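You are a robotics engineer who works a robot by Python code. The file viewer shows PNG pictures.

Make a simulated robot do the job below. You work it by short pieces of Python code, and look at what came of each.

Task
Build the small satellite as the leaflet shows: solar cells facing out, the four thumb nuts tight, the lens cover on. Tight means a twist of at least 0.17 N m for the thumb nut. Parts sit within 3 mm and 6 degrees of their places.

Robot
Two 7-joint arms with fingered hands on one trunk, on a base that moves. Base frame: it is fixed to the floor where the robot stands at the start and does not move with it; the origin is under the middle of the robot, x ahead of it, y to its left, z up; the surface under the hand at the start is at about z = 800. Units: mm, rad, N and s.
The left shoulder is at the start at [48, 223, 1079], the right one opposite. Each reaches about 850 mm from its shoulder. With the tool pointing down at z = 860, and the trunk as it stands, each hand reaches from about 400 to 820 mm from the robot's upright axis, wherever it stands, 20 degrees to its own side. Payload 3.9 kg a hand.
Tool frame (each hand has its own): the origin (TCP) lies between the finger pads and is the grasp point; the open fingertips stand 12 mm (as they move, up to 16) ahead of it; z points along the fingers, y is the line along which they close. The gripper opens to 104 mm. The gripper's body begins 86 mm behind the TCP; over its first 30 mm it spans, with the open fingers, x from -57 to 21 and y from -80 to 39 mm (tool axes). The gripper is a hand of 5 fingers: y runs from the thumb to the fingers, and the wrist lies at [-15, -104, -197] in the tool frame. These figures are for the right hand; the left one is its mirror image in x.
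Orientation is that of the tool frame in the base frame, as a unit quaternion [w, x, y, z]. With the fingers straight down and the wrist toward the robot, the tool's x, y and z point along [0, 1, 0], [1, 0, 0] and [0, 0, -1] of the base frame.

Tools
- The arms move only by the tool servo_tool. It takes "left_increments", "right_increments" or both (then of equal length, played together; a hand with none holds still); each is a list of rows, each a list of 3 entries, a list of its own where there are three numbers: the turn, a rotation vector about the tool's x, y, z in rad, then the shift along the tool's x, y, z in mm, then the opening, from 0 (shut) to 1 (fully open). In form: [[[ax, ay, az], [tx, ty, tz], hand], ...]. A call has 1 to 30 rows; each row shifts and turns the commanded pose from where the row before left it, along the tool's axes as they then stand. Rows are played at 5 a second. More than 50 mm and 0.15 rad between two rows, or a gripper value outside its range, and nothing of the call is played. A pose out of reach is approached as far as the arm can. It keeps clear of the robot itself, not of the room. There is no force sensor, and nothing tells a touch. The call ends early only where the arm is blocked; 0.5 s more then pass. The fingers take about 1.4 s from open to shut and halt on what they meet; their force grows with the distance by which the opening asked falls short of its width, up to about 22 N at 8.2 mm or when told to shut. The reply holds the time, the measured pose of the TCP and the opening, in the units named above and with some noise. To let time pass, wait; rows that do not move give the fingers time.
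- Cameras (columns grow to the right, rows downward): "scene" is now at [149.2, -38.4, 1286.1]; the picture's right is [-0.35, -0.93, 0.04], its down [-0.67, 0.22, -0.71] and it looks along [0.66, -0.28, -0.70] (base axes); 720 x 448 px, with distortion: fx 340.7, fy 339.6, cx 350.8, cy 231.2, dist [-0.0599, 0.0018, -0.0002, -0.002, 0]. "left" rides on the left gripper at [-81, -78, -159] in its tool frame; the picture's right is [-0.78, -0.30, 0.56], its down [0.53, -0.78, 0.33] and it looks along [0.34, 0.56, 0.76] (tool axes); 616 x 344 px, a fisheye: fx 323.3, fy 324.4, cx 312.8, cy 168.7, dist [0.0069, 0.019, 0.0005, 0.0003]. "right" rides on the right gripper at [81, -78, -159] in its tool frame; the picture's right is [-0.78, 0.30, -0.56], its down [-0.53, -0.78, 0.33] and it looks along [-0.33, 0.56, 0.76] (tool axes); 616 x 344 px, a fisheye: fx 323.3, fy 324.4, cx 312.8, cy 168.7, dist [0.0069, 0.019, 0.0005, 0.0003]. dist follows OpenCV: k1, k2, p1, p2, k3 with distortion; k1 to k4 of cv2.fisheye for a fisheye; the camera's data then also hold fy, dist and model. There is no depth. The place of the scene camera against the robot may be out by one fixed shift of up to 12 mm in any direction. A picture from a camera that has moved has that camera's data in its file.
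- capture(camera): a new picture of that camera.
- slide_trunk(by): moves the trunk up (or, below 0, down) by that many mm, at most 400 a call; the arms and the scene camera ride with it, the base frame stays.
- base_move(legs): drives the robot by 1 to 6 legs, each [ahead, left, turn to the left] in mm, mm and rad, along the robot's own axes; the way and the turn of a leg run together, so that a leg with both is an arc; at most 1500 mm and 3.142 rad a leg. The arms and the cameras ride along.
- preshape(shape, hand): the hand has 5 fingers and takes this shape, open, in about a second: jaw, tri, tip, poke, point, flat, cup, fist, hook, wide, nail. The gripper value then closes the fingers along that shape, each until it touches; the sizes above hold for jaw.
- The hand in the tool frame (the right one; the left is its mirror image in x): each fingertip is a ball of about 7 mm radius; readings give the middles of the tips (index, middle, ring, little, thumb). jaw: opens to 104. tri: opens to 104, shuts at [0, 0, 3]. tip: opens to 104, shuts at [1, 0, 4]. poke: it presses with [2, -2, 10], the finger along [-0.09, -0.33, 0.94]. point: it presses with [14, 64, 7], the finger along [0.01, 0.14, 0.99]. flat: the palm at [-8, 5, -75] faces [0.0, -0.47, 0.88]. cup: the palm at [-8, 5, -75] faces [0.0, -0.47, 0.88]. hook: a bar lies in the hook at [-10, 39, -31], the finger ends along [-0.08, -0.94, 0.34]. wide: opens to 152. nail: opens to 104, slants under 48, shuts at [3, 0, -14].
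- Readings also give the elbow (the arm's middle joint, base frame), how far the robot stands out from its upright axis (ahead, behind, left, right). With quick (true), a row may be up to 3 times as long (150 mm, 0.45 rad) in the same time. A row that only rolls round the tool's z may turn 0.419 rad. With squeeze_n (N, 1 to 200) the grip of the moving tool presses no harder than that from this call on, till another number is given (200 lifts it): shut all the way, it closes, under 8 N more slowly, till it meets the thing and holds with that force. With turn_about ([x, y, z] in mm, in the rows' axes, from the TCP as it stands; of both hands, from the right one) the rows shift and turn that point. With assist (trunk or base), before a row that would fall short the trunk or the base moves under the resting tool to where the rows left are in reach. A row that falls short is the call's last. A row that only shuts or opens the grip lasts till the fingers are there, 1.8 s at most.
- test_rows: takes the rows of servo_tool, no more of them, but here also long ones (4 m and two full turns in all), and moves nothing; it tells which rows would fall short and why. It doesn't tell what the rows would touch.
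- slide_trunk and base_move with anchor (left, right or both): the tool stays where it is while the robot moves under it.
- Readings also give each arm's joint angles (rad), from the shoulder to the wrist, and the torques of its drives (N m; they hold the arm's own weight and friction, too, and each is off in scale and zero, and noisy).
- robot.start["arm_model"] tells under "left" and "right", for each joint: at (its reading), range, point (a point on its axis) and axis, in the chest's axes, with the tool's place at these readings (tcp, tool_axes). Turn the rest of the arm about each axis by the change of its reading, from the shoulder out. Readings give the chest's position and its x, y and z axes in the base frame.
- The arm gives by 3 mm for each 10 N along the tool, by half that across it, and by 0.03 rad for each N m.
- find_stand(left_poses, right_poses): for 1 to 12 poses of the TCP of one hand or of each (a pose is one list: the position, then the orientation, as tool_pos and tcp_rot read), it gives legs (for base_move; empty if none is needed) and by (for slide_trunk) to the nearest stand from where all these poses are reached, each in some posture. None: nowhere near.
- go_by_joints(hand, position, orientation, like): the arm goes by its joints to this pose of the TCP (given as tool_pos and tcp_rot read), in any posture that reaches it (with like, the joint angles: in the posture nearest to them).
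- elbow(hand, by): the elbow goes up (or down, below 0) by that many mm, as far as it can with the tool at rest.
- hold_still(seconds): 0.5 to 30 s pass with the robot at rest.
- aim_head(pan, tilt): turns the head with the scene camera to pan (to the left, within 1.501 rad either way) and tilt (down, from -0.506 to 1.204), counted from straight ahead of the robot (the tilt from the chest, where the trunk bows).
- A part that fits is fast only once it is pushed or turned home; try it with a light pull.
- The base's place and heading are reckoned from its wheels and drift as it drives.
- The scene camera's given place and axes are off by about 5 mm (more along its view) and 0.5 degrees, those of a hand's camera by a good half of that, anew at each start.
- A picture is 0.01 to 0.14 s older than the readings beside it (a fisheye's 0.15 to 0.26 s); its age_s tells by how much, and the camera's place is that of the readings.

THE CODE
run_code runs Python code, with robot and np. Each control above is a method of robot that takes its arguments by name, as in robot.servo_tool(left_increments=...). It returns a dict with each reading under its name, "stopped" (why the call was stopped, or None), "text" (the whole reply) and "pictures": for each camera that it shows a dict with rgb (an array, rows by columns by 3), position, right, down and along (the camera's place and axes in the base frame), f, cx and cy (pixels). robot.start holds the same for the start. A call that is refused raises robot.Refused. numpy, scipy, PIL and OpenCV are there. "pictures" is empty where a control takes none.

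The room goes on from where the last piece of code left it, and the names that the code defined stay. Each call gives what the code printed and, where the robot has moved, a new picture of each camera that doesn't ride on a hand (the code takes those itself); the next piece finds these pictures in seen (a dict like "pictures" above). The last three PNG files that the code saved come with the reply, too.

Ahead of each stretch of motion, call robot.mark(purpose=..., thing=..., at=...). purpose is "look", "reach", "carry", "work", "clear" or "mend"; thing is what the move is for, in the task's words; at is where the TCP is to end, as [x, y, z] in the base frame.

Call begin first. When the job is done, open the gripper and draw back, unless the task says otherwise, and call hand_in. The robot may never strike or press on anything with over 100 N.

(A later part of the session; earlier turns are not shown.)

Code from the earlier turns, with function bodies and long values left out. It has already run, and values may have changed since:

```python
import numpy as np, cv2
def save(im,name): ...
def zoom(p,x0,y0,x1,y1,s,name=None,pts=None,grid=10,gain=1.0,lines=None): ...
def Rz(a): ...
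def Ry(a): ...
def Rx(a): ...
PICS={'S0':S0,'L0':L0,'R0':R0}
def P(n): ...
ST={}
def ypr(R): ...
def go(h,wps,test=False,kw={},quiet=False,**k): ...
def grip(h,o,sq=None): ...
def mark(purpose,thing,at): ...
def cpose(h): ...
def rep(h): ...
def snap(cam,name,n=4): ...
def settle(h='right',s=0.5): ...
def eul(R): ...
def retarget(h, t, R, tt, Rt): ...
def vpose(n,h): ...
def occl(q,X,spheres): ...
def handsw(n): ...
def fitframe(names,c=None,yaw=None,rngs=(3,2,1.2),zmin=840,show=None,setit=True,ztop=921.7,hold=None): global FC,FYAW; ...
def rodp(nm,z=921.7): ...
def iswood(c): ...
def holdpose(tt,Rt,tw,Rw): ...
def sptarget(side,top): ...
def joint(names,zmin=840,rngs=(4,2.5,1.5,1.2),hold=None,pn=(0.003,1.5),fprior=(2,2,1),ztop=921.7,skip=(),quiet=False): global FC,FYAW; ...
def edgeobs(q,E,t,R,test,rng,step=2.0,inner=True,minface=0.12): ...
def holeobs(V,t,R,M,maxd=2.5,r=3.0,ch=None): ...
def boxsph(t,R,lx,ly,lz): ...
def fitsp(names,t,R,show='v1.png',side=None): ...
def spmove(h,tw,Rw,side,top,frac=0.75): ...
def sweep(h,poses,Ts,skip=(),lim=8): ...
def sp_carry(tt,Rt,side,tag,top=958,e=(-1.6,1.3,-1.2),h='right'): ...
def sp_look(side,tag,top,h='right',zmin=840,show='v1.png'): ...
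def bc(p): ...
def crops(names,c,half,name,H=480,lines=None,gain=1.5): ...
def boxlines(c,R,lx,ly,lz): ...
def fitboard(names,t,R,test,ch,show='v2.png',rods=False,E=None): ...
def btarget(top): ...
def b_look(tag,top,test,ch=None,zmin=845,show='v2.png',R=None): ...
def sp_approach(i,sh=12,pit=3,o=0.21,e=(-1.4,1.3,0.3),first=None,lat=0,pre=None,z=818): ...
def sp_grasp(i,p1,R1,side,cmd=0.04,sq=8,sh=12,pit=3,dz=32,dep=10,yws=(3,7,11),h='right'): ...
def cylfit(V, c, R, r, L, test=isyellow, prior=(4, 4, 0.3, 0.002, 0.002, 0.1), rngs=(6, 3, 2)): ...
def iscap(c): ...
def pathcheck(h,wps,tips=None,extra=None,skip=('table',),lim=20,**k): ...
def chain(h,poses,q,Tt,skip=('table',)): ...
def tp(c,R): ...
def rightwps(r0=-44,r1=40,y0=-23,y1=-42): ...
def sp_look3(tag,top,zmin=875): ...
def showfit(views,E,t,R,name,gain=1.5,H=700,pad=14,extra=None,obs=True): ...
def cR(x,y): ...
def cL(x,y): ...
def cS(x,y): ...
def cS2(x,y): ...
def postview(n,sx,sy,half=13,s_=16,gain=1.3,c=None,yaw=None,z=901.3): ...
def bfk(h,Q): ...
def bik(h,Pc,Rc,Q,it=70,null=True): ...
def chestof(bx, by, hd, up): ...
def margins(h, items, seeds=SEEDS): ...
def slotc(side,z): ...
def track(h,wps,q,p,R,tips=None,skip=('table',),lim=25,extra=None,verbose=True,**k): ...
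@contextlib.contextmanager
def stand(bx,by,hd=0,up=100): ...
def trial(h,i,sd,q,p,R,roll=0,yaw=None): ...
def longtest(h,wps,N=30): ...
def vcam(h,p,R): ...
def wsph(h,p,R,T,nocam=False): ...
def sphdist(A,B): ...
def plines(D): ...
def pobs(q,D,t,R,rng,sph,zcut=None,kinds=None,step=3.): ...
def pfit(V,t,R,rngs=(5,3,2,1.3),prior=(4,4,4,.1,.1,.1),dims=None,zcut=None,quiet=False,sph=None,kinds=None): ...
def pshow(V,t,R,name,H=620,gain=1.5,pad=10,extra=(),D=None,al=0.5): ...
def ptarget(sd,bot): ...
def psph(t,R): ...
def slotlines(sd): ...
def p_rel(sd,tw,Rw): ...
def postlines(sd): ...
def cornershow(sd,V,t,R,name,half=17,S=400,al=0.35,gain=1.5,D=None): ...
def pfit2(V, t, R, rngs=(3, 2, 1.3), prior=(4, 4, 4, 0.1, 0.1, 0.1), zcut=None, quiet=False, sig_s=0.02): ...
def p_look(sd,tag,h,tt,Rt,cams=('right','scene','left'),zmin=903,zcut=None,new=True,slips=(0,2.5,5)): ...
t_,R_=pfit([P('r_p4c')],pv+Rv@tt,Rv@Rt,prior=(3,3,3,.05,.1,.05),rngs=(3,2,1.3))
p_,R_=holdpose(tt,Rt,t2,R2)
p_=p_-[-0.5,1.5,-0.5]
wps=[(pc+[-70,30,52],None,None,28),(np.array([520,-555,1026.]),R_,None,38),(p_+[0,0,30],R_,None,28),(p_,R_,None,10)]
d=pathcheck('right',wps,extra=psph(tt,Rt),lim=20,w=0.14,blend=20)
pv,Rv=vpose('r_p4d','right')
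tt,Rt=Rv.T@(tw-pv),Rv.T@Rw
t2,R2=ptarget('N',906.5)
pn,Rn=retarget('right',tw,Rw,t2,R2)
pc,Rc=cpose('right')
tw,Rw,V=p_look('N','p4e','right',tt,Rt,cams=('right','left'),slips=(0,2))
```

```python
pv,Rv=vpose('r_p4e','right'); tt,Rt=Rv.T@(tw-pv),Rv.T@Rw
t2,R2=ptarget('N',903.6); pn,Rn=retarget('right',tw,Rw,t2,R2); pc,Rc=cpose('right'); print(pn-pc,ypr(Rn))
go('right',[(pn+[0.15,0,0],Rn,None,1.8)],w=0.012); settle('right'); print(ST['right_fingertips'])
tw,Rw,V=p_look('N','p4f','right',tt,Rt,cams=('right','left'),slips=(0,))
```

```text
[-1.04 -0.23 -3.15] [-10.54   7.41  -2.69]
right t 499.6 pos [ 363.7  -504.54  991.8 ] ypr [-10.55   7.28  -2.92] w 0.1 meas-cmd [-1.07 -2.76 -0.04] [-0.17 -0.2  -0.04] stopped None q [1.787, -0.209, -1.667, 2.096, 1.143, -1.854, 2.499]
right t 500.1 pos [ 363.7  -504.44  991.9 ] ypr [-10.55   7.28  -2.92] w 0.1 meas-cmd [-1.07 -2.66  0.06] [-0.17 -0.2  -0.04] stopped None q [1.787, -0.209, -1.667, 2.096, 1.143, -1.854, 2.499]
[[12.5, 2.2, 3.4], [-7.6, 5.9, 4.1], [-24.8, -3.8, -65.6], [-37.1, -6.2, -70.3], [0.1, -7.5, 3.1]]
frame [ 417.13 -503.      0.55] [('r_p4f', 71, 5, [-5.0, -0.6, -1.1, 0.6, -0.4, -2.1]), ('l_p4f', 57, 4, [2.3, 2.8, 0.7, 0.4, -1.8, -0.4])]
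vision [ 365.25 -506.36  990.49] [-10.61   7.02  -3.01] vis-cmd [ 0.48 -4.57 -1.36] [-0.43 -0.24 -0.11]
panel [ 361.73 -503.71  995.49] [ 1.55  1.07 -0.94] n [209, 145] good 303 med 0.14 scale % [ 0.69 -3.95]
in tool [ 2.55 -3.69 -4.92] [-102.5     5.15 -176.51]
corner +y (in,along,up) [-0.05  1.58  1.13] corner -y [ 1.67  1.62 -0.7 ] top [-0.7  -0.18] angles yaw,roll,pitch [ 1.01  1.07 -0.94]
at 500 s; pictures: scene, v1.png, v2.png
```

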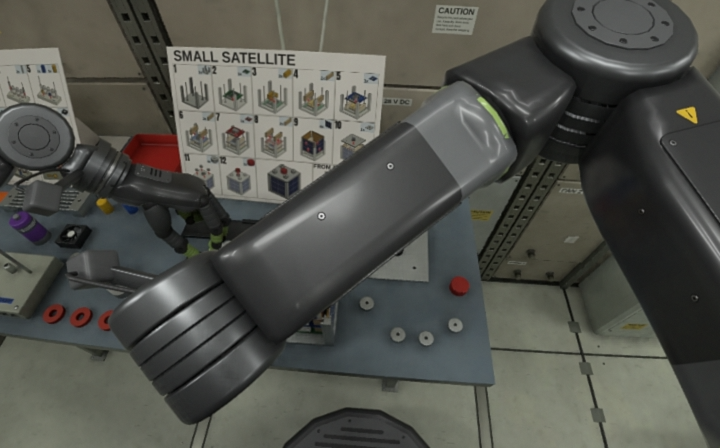

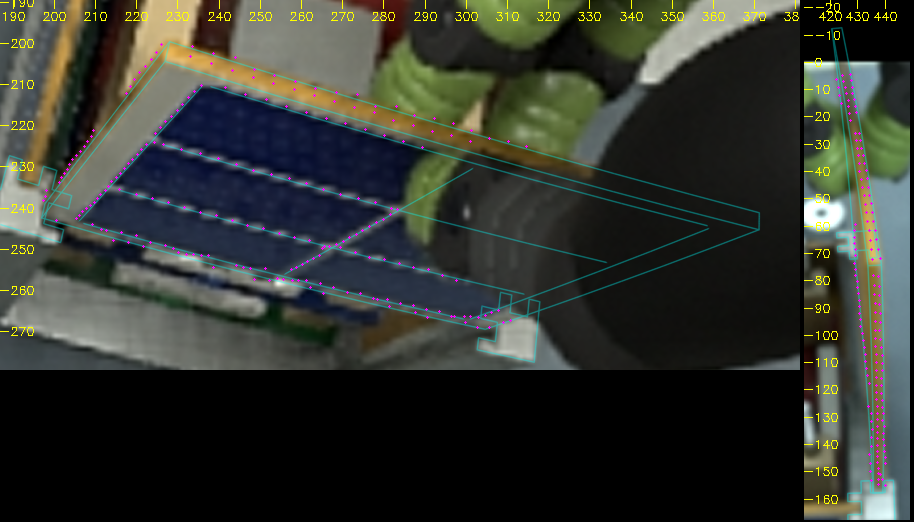

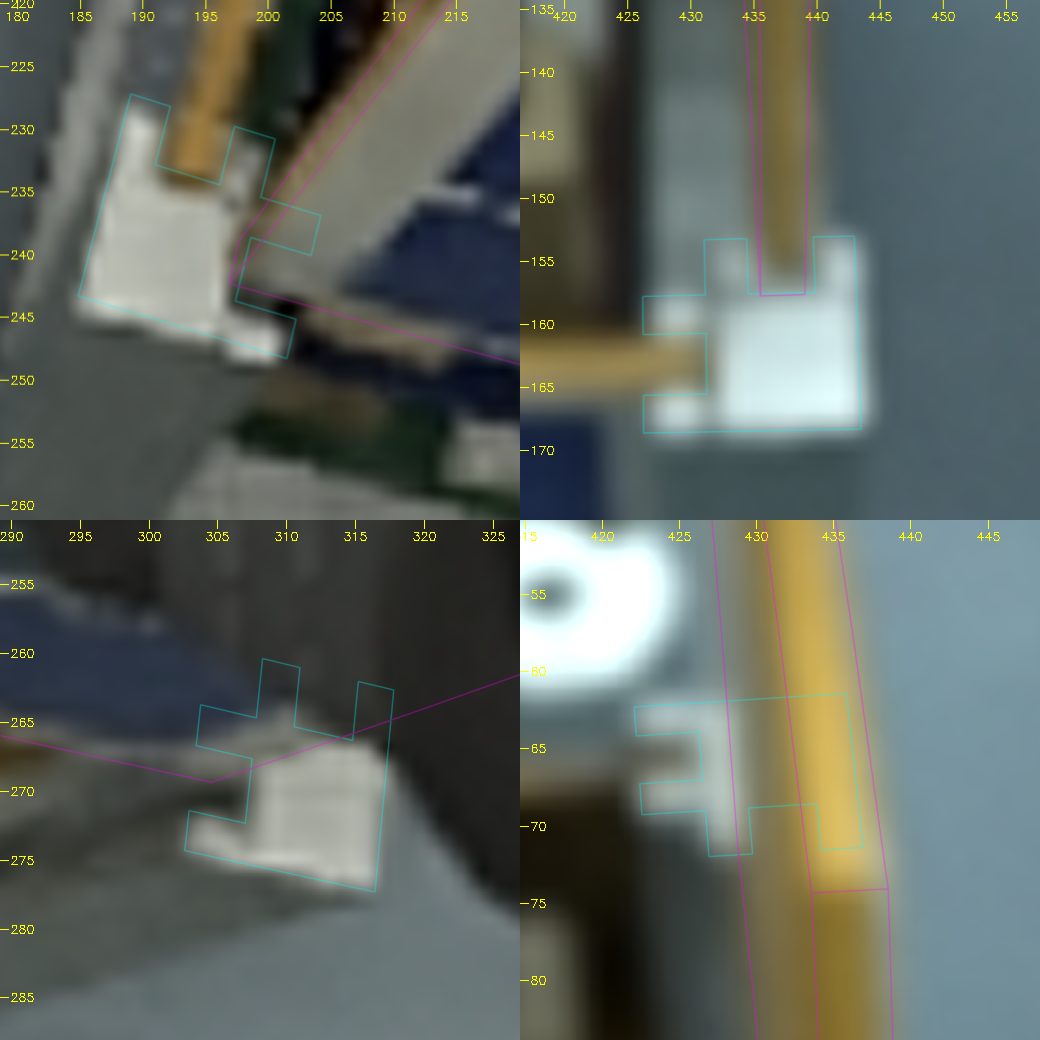

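```python
pv,Rv=vpose('r_p4f','right'); tt,Rt=Rv.T@(tw-pv),Rv.T@Rw
pc,Rc=cpose('right'); b=tw+Rw@[0,0,-94]
D=Rz(-0.9)@Rx(-1.6)@Ry(0.5); pn=b+[-0.6,-1.15,0.8]+D@(pc-b); Rn=D@Rc; print(pn-pc)
go('right',[(pn,Rn,None,1.5),(pn+[0,-0.1,-5.8],Rn,None,2.5)],w=0.015,blend=0); print(ST['right_fingertips'])
tw,Rw,V=p_look('N','p4h','right',tt,Rt,cams=('right','left'),slips=(0,-2))
```

```text
[0.23 1.33 0.74]
right t 501.5 pos [ 364.6  -502.04  988.6 ] ypr [-11.15   5.59  -2.96] w 0.1 meas-cmd [-0.4  -1.49  1.81] [-0.25 -0.43  0.27] stopped None q [1.784, -0.229, -1.67, 2.065, 1.161, -1.866, 2.487]
[[12.5, 2.2, 3.4], [-6.5, 6.6, 3.6], [-24.8, -3.8, -65.6], [-37.1, -6.2, -70.3], [1.1, -7.5, 3.4]]
frame [ 417.26 -502.92    0.48] [('r_p4h', 63, 4, [-3.7, -0.4, -3.7, 0.8, 0.0, -0.3]), ('l_p4h', 43, 3, [1.3, 0.5, -0.7, 0.2, -0.4, -0.9])]
vision [ 365.47 -504.62  988.71] [-11.27   5.45  -2.87] vis-cmd [ 0.46 -4.07  1.92] [-0.36 -0.31  0.16]
panel [ 361.68 -501.2   994.2 ] [ 1.56 -0.15 -1.28] n [200, 139] good 286 med 0.13 scale % [ 1.14 -2.25]
in tool [ 3.13 -4.11 -5.43] [-103.14    4.82 -177.25]
corner +y (in,along,up) [ 0.31  1.96 -1.21] corner -y [ 2.16  1.98 -0.95] top [-0.86  2.18] angles yaw,roll,pitch [ 1.08 -0.15 -1.28]
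at 502 s; pictures: scene, v1.png, v2.png
```

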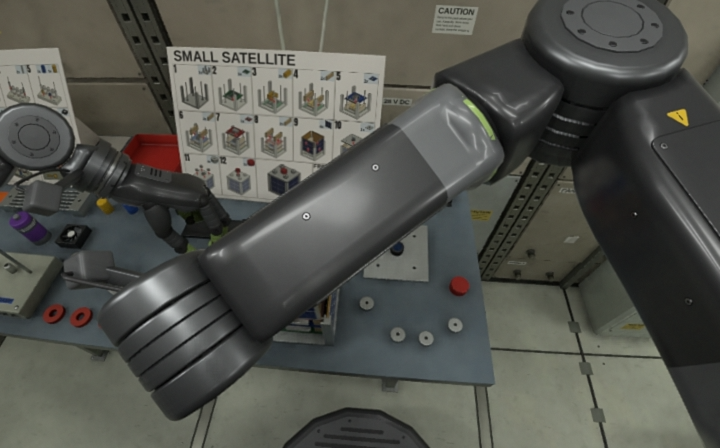

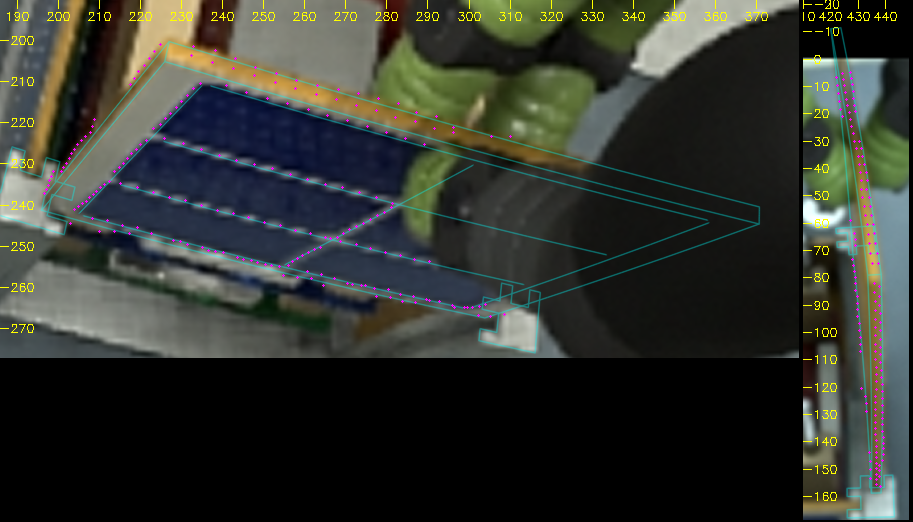

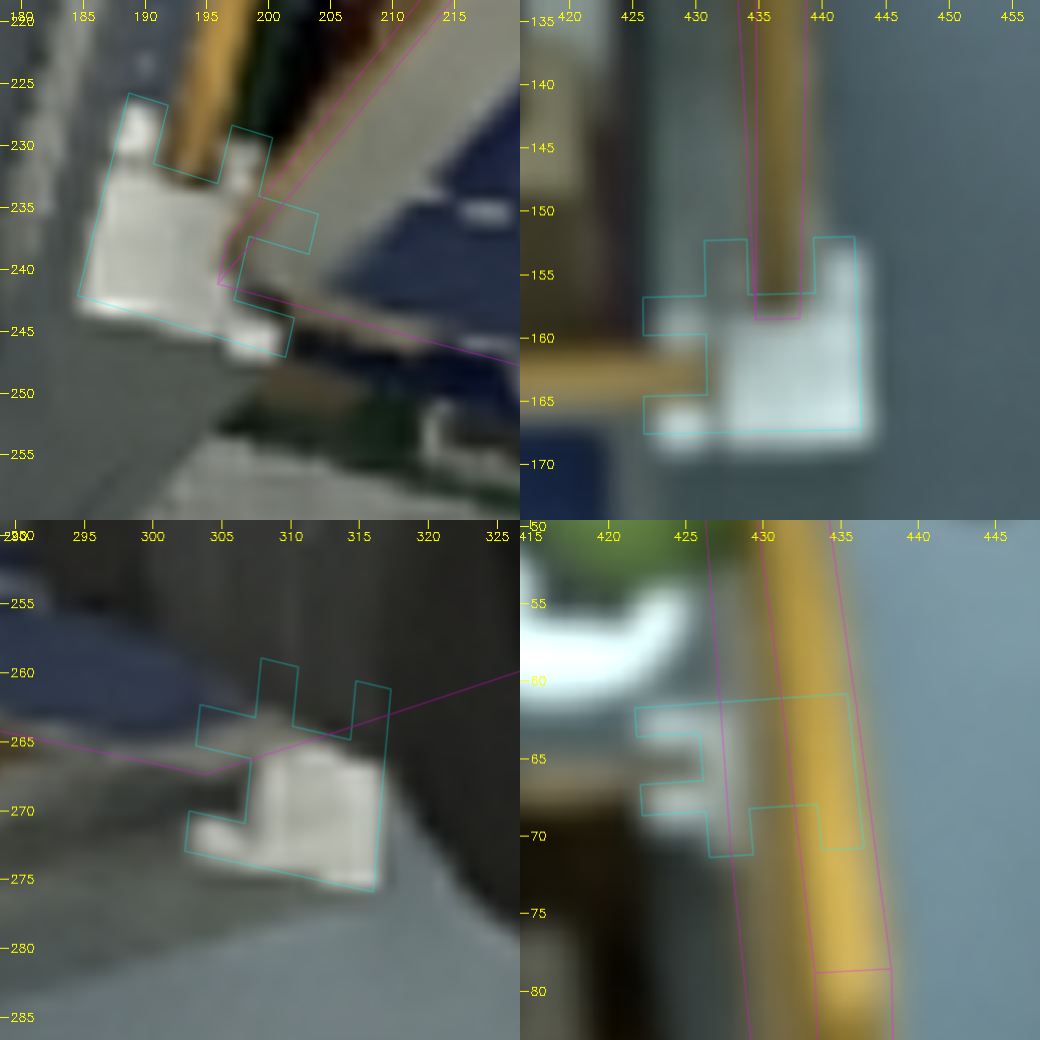

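```python
import inspect,os
print(os.getcwd())
src=open('lib.py').read()
print(len(src))
print(src[:15000])
```

```text
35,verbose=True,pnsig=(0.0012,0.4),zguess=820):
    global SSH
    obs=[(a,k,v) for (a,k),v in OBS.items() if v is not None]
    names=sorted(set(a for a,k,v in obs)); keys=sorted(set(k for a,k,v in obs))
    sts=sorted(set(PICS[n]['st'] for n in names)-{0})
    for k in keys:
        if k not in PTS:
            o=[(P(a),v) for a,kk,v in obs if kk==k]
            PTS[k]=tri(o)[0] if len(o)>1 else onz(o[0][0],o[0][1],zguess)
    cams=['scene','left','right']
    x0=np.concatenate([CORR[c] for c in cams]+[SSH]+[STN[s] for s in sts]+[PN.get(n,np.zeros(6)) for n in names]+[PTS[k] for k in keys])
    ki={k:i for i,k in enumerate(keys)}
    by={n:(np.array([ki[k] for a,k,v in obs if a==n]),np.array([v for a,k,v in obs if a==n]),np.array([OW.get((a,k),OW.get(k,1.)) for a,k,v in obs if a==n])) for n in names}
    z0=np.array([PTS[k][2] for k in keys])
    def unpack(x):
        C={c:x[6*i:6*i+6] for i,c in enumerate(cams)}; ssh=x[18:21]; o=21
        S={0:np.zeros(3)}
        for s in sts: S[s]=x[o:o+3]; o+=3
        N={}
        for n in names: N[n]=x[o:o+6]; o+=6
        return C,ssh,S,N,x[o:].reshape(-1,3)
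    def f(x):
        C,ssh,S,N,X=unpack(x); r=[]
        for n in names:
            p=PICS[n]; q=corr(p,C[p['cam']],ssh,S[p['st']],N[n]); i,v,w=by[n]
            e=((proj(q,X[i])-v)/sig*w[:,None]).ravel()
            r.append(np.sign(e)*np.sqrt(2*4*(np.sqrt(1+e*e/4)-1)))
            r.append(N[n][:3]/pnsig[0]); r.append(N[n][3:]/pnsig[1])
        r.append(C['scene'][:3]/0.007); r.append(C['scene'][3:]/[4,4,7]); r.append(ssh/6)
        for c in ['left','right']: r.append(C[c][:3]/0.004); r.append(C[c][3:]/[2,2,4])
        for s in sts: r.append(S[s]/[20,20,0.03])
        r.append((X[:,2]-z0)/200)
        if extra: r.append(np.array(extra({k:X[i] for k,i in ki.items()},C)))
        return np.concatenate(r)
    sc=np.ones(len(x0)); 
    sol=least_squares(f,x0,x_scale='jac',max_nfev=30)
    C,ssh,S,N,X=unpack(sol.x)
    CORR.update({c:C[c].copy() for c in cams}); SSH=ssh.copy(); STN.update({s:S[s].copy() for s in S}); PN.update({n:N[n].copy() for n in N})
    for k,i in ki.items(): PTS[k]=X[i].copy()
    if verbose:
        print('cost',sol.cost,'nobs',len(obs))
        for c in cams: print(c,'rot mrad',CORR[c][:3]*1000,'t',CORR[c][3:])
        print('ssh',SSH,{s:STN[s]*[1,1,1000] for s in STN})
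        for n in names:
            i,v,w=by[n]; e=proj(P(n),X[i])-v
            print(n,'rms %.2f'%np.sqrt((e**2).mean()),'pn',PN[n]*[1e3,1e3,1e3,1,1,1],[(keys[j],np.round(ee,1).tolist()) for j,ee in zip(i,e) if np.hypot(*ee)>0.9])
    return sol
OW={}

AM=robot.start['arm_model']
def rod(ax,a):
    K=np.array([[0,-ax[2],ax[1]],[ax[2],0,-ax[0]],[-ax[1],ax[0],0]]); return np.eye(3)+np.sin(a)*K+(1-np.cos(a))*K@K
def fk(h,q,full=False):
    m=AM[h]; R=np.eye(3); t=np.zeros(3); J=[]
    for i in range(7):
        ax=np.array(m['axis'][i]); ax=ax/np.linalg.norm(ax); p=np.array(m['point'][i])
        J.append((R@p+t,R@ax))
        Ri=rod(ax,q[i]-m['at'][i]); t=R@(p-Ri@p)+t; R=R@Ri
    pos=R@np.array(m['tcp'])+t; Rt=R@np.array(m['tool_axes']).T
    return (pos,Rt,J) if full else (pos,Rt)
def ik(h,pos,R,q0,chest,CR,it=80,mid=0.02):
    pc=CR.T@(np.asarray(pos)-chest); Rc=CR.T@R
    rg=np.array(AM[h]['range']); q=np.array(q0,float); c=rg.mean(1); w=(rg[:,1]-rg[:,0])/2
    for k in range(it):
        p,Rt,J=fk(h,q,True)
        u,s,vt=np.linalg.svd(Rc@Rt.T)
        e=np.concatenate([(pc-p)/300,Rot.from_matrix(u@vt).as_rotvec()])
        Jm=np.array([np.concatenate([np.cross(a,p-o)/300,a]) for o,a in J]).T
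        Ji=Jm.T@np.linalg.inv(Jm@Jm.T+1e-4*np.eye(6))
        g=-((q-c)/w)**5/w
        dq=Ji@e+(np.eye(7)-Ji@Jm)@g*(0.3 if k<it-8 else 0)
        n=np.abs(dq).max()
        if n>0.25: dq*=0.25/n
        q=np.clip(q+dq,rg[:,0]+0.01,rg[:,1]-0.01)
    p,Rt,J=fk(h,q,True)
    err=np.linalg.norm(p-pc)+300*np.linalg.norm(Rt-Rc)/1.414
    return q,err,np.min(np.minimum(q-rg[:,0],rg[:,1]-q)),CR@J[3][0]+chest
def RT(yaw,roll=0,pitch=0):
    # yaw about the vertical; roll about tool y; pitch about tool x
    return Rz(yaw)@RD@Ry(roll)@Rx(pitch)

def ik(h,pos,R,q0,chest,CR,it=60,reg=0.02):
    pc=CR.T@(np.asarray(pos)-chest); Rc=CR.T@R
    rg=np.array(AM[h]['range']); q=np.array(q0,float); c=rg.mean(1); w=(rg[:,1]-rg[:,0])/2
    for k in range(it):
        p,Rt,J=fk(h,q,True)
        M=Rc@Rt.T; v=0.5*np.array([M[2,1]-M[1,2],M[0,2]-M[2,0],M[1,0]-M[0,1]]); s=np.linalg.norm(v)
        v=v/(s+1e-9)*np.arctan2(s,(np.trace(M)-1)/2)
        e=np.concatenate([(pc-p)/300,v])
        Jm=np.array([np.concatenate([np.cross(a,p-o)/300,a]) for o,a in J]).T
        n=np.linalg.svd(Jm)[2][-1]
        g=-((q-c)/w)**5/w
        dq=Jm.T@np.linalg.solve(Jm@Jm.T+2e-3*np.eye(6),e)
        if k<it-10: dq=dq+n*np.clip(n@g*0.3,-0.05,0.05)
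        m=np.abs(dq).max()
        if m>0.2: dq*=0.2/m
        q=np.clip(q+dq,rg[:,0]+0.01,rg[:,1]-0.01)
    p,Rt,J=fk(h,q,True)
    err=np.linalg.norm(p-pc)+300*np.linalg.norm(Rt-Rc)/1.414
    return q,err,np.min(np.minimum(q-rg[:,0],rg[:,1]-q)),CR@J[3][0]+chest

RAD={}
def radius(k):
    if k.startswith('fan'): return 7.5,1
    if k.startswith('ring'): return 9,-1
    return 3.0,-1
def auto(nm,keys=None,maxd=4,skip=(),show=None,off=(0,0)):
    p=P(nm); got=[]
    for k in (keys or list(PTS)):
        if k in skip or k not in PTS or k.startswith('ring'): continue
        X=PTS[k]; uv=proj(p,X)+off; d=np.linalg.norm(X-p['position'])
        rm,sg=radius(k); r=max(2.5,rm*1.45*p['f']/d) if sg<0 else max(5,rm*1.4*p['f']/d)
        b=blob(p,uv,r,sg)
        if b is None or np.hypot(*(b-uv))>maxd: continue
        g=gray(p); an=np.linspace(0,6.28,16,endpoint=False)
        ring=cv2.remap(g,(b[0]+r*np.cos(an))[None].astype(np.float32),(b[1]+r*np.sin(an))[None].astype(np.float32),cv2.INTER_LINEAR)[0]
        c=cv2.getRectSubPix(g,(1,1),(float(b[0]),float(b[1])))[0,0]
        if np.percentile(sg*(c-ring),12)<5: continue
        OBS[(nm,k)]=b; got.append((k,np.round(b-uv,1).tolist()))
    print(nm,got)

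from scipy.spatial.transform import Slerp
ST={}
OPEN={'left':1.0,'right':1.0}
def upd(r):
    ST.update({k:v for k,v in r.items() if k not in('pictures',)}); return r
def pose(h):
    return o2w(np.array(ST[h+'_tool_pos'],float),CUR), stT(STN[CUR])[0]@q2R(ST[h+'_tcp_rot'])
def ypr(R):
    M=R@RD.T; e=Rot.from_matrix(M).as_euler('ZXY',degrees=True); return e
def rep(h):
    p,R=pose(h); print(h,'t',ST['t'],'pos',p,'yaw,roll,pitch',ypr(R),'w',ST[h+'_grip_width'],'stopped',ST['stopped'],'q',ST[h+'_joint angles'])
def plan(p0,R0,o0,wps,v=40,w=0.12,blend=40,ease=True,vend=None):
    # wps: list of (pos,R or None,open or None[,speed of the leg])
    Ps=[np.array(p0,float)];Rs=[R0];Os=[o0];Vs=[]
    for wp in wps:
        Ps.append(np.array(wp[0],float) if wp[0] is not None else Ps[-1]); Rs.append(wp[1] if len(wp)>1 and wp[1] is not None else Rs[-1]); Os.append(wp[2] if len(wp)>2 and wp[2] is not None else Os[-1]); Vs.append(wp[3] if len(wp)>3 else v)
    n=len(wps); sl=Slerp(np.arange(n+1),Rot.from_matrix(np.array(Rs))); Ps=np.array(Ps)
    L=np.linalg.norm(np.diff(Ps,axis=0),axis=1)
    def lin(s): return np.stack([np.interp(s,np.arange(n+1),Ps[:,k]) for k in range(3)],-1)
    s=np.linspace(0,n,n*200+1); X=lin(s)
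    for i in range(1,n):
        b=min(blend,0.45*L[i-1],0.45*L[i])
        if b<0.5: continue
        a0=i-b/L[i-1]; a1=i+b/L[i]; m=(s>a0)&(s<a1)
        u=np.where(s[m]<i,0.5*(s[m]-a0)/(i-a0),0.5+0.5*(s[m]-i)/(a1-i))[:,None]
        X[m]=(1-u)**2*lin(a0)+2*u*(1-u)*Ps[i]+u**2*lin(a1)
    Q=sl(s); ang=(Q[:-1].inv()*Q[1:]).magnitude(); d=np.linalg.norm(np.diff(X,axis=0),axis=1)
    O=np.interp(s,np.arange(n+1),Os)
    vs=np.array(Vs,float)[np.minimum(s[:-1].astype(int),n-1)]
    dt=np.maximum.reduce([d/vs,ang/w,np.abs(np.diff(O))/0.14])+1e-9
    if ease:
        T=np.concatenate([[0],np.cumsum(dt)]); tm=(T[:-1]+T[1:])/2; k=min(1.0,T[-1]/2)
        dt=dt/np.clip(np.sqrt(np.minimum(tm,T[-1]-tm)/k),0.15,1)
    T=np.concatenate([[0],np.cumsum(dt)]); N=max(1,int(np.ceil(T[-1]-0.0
at 502 s; pictures: none, as the robot has not moved
```

```python
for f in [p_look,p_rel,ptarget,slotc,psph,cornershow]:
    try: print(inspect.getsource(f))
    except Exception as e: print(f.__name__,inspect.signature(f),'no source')
print(tt,eul(Rt),tw,eul(Rw)); rep('right'); rep('left')
tw,Rw=p_look('N','p4i','right',tt,Rt,cams=('right','left'))
```

```text
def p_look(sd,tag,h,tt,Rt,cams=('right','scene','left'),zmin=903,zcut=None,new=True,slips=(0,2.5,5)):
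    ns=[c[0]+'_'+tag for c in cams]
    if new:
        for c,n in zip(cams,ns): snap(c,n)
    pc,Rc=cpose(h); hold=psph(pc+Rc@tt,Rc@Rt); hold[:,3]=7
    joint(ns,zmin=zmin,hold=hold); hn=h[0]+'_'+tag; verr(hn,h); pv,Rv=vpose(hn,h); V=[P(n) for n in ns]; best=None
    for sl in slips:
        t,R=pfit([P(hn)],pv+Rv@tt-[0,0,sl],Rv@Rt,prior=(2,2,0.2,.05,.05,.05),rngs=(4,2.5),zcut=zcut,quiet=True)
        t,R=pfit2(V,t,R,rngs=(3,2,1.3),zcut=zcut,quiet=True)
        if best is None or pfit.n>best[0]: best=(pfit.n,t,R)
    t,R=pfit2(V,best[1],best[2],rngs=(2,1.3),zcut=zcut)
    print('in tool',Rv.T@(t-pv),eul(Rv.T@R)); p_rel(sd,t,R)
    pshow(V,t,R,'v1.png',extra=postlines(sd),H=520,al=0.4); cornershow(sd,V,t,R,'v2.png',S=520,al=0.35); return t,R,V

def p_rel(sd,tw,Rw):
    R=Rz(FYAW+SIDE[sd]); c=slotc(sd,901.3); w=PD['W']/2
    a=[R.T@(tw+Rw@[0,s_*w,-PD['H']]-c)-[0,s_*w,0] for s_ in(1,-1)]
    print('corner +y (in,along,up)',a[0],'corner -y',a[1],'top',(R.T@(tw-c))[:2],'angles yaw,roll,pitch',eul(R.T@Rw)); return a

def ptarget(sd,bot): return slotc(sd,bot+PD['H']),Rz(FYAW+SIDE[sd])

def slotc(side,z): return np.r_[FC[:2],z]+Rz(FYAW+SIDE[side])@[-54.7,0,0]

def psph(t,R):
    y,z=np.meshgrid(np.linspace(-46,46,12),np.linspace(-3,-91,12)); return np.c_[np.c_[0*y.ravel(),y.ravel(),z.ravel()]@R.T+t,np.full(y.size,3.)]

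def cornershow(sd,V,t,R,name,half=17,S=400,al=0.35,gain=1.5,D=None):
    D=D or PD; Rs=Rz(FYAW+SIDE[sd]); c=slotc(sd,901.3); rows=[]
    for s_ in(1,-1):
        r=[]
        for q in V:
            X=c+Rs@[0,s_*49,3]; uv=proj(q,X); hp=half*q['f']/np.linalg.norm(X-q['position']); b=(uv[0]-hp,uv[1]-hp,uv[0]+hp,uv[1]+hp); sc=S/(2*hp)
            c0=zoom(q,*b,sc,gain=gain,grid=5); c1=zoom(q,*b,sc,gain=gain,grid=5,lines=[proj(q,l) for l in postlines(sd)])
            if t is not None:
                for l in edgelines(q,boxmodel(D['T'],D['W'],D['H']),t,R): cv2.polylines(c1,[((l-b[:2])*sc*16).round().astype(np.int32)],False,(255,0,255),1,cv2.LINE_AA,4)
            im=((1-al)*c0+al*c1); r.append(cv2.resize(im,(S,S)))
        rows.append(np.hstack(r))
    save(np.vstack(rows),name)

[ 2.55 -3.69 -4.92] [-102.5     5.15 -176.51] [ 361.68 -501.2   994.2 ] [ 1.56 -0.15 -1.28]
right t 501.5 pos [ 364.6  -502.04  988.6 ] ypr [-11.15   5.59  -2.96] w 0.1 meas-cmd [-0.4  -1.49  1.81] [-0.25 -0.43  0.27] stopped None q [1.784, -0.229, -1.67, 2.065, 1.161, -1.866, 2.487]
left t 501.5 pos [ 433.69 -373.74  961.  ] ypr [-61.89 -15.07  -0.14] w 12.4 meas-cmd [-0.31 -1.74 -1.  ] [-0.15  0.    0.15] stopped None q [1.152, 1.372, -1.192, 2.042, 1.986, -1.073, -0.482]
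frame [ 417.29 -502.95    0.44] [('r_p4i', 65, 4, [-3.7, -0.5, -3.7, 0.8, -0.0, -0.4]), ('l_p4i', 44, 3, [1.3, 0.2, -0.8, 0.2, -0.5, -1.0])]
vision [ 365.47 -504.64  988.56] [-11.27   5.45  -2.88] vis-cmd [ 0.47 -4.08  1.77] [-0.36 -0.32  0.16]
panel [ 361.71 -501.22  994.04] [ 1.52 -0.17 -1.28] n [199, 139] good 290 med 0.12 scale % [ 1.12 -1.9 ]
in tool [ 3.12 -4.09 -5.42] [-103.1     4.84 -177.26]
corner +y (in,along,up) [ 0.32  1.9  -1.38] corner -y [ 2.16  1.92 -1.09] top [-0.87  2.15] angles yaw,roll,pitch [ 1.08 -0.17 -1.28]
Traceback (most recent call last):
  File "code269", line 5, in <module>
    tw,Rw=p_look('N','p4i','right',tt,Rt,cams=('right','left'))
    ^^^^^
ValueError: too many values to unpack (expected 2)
at 502 s; pictures: v1.png, v2.png
```

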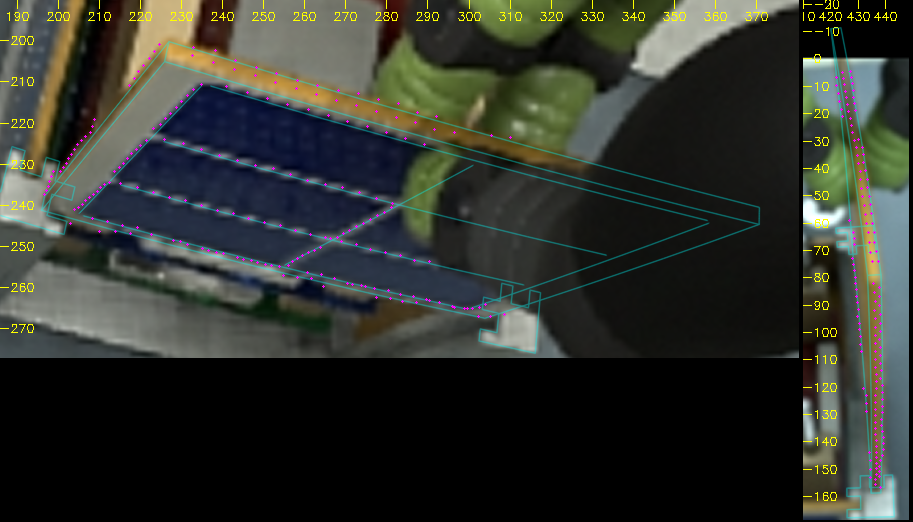

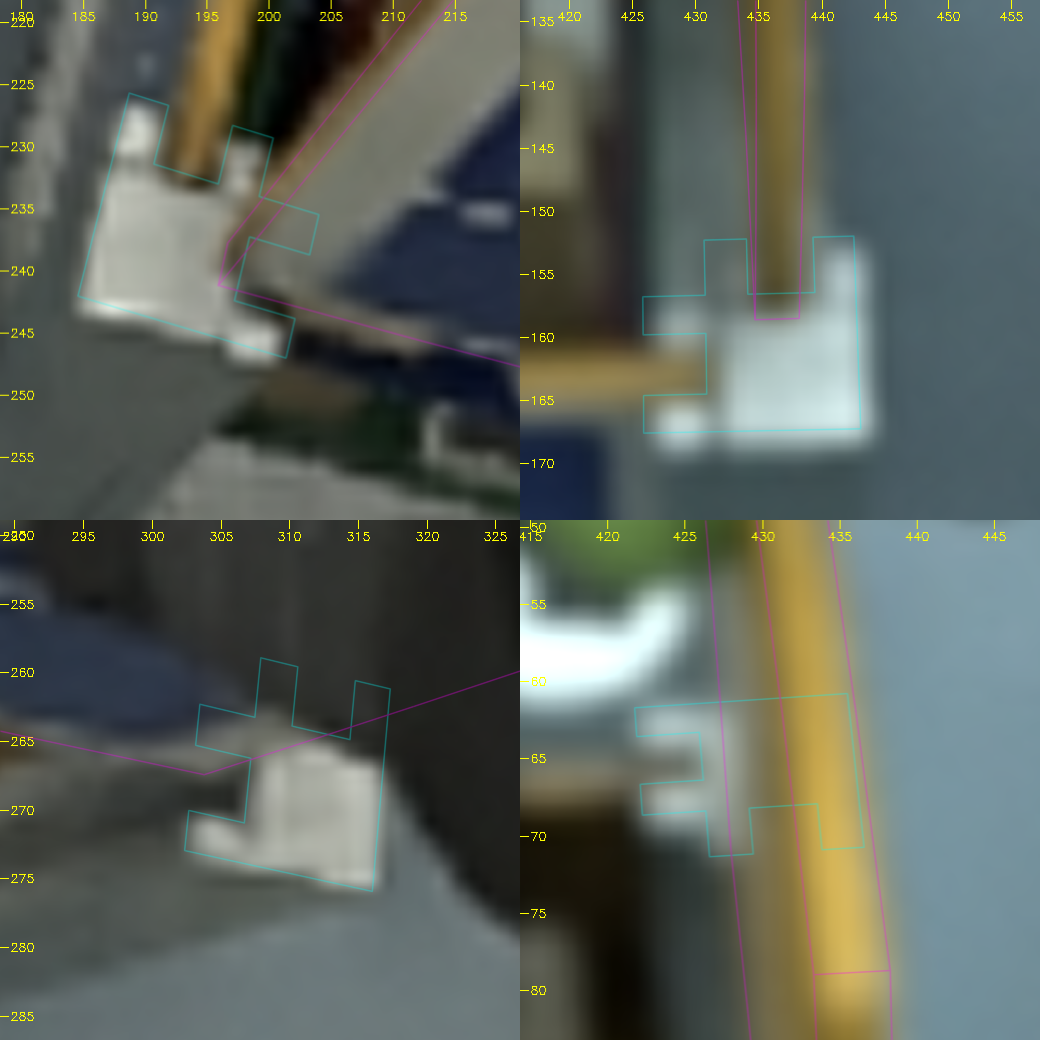

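```python
pc,Rc=cpose('right')
pn_=pc+[-0.8,-1.3,4.8]; Rn=Rz(-1.0)@Rc
mark('carry','fourth solar panel',[365,-502,905])
go('right',[(pc+[0,0,3.0],Rc,None,3),(pn_,Rn,None,3)],blend=1); settle('right')
tw,Rw,V=p_look('N','p4j','right',np.array([3.1,-4.1,-5.4]),Rt,cams=('right','left'))
```

```text
right t 502.5 pos [ 365.3  -505.44  990.4 ] ypr [-11.9    5.43  -2.78] w 0.1 meas-cmd [ 1.1  -3.59 -1.19] [-0.37 -0.21  0.54] stopped None q [1.784, -0.23, -1.663, 2.063, 1.175, -1.878, 2.498]
right t 503.0 pos [ 364.6  -504.44  992.1 ] ypr [-12.06   5.43  -2.77] w 0.1 meas-cmd [ 0.4  -2.59  0.51] [-0.36 -0.21  0.38] stopped None q [1.785, -0.23, -1.662, 2.061, 1.175, -1.88, 2.496]
frame [ 417.13 -503.08    0.35] [('r_p4j', 60, 4, [-0.9, 0.2, -1.4, -0.3, -1.5, -0.4]), ('l_p4j', 52, 4, [2.2, 3.3, 0.9, 0.4, -1.5, -0.2])]
vision [ 364.73 -506.31  991.3 ] [-12.18   5.46  -2.86] vis-cmd [ 0.53 -4.46 -0.28] [-0.36 -0.3   0.26]
panel [ 361.33 -502.69  996.65] [ 0.19  0.06 -1.05] n [210, 129] good 274 med 0.14 scale % [ 0.32 -7.65]
in tool [ 3.32 -3.84 -5.25] [-102.67    4.65 -177.07]
corner +y (in,along,up) [0.76 0.83 1.42] corner -y [0.49 0.83 1.31] top [-1.1   0.73] angles yaw,roll,pitch [-0.16  0.06 -1.05]
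at 503 s; pictures: scene, v1.png, v2.png
```

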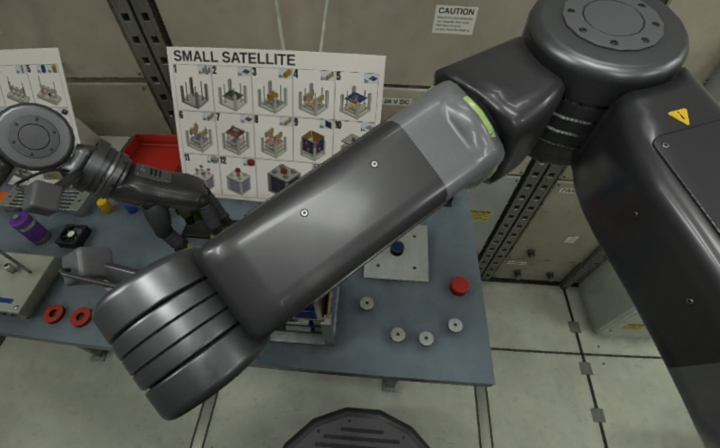

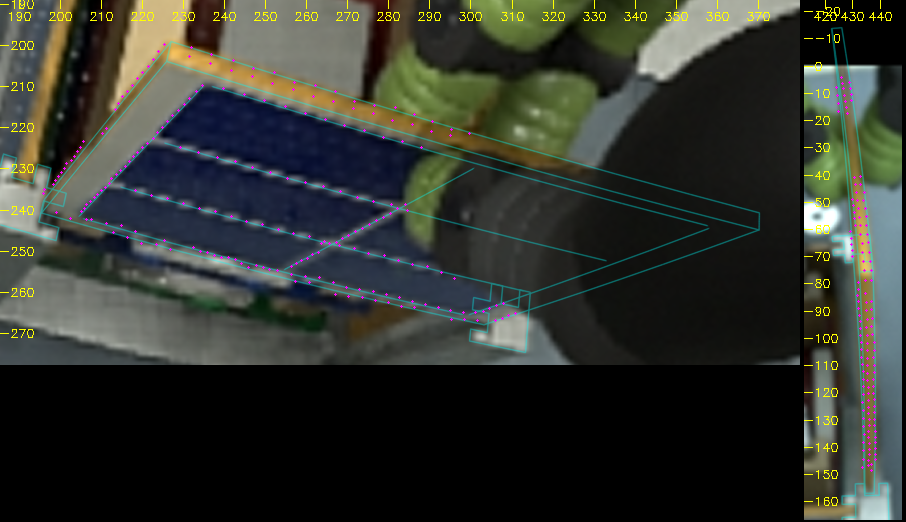

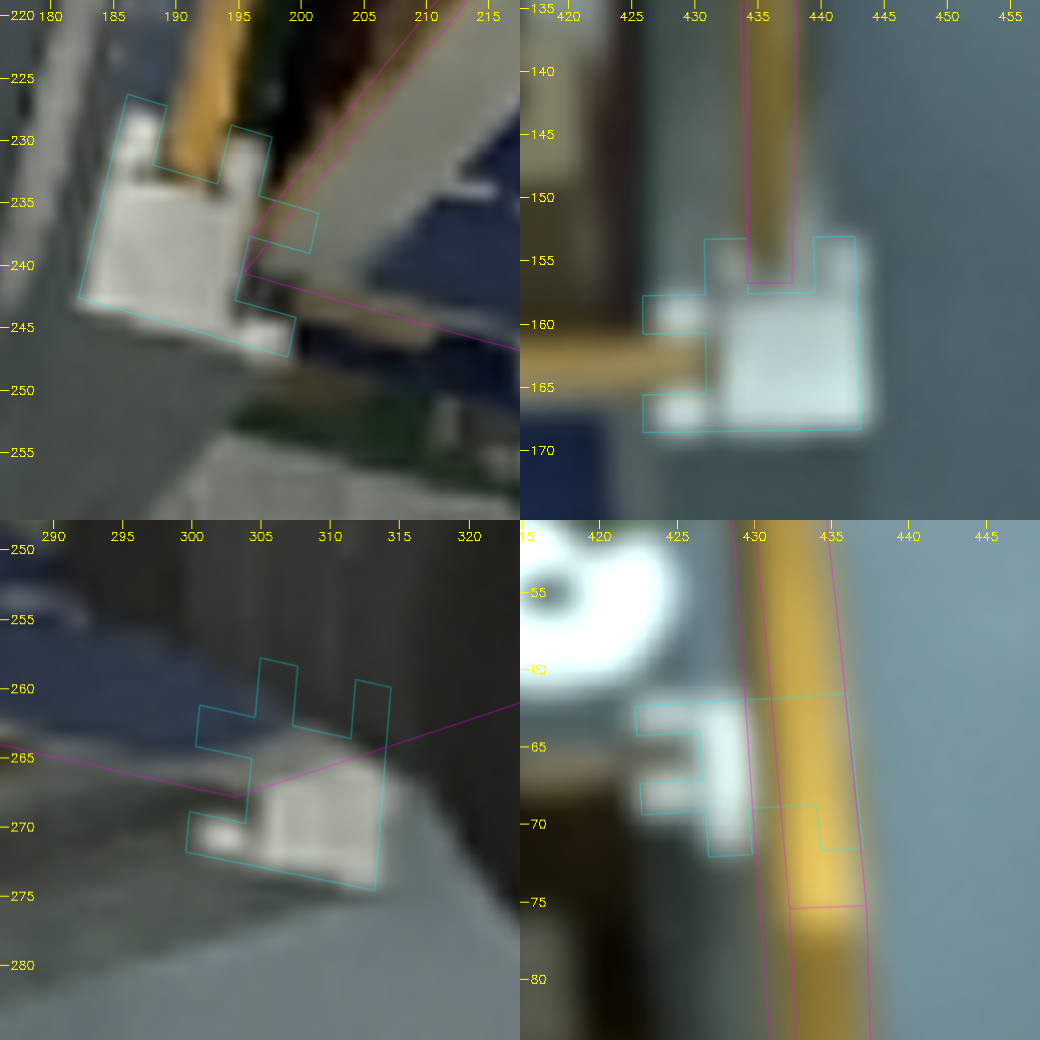

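```python
pc,Rc=cpose('right')
a=pc+[-0.9,-0.6,0.3]
go('right',[(a,Rc,None,1.0)],quiet=True)
go('right',[(a+[0,0,-9.5],Rc,None,2.0)]); settle('right')
tw,Rw,V=p_look('N','p4k','right',np.array([3.3,-3.9,-5.3]),Rt,cams=('right','left'),zcut=902)
```

```text
right t 506.0 pos [ 363.2  -504.34  983.4 ] ypr [-11.9    5.43  -2.78] w 0.1 meas-cmd [-0.1  -1.89  1.01] [-0.37 -0.21  0.54] stopped None q [1.77, -0.236, -1.684, 2.065, 1.157, -1.873, 2.51]
right t 506.5 pos [ 363.4  -504.34  983.4 ] ypr [-12.06   5.43  -2.77] w 0.1 meas-cmd [ 0.1  -1.89  1.01] [-0.36 -0.21  0.38] stopped None q [1.77, -0.236, -1.684, 2.065, 1.157, -1.873, 2.512]
frame [ 417.28 -503.29    0.34] [('r_p4k', 64, 5, [0.6, 0.4, 0.7, 0.6, -2.4, -0.6]), ('l_p4k', 52, 3, [4.4, 1.0, 0.4, 0.1, -2.5, -0.2])]
vision [ 362.89 -506.97  982.89] [-12.16   5.57  -2.93] vis-cmd [-0.41 -4.51  0.5 ] [-0.26 -0.39  0.26]
panel [ 363.25 -504.91  987.46] [6.2  2.36 0.84] n [76, 12] good 73 med 0.14 scale % [ 0.66 -0.22]
in tool [ 2.52  0.14 -4.35] [-108.49    2.   -174.62]
corner +y (in,along,up) [-6.1   2.11 -5.73] corner -y [ 3.89  2.7  -9.76] top [ 0.66 -1.31] angles yaw,roll,pitch [5.87 2.36 0.84]
at 506 s; pictures: scene, v1.png, v2.png
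```

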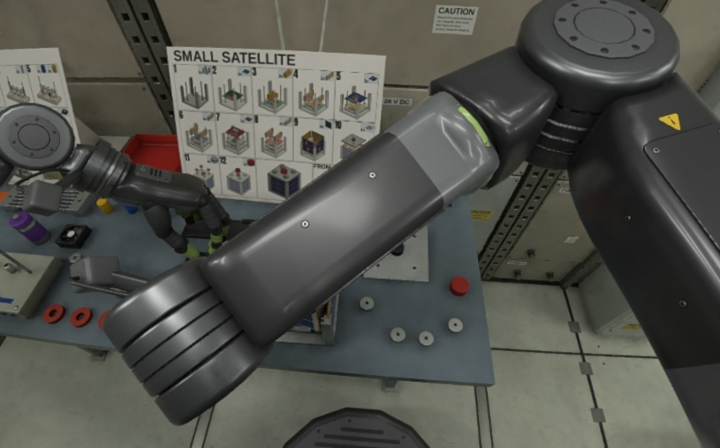

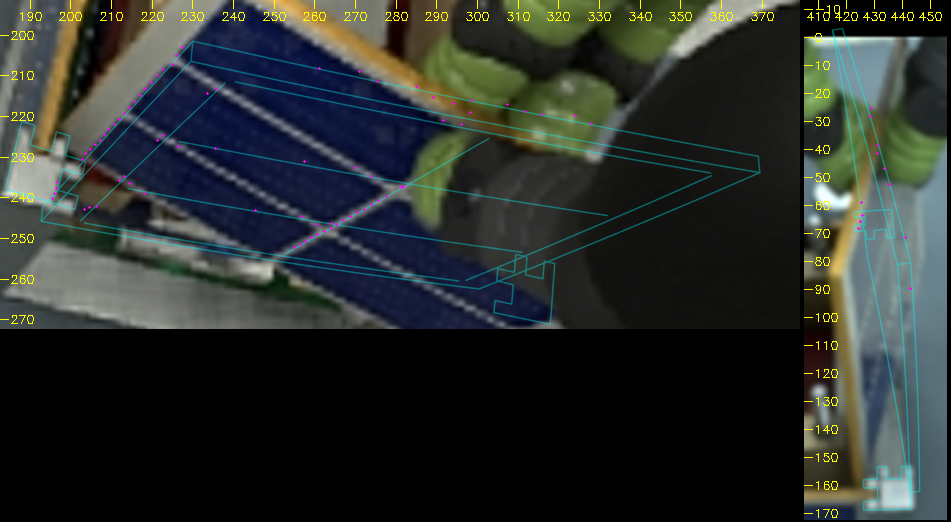

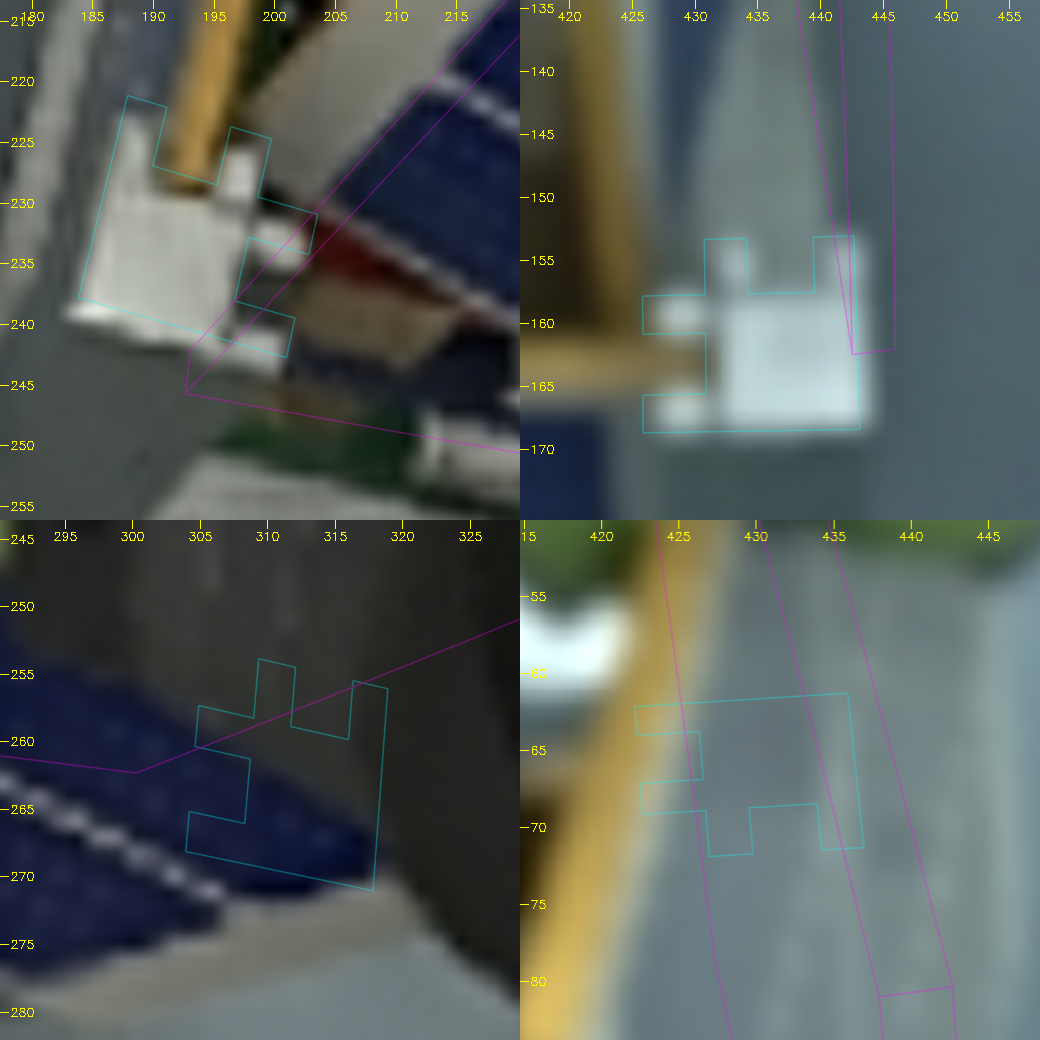

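```python
print(ST['right_fingertips'],ST['right_grip_width'])
save(np.vstack([zoom(P('r_p4k'),150,120,450,330,4,gain=1.5),zoom(P('l_p4k'),260,0,560,200,4,gain=1.5)]),'v3.png')
best=None
for yw in (-9,-12,-15,-18):
    t0=np.array([362,-503,987.5]); R0=Rz(yw)
    t,R=pfit(V,t0,R0,rngs=(6,4,2.5),zcut=902,quiet=True); t,R=pfit2(V,t,R,zcut=902)
    if best is None or pfit.n>best[0]: best=(pfit.n,t,R)
tw,Rw=pfit2(V,best[1],best[2],rngs=(2,1.3),zcut=902); p_rel('N',tw,Rw); pshow(V,tw,Rw,'v1.png',extra=postlines('N'),H=520,al=0.4)
pv,Rv=vpose('r_p4k','right'); print(Rv.T@(tw-pv),eul(Rv.T@Rw))
```

```text
[[6.9, 3.8, 3.7], [-7.9, 5.4, 3.7], [-24.8, -3.8, -65.6], [-37.1, -6.2, -70.3], [0.4, -8.5, 3.5]] 0.1
panel [ 361.03 -503.31  986.07] [-13.99   1.67   0.69] n [180, 109] good 267 med 0.11 scale % [1.65 1.66]
panel [ 361.03 -503.31  986.09] [-14.     1.67   0.69] n [179, 107] good 264 med 0.11 scale % [1.65 1.63]
panel [ 361.01 -503.29  986.16] [-14.01   1.67   0.69] n [179, 108] good 264 med 0.11 scale % [1.62 1.68]
panel [ 361.02 -503.29  986.13] [-14.     1.66   0.69] n [180, 110] good 268 med 0.11 scale % [1.63 1.67]
panel [ 361.01 -503.29  986.14] [-14.01   1.67   0.69] n [180, 111] good 266 med 0.11 scale % [1.62 1.72]
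corner +y (in,along,up) [10.12  1.71 -7.69] corner -y [-14.1    4.8  -10.53] top [-1.58  0.33] angles yaw,roll,pitch [-14.34   1.67   0.69]
[ 3.5  -2.47 -3.06] [ -88.36    3.99 -176.56]
at 506 s; pictures: v3.png, v1.png
```

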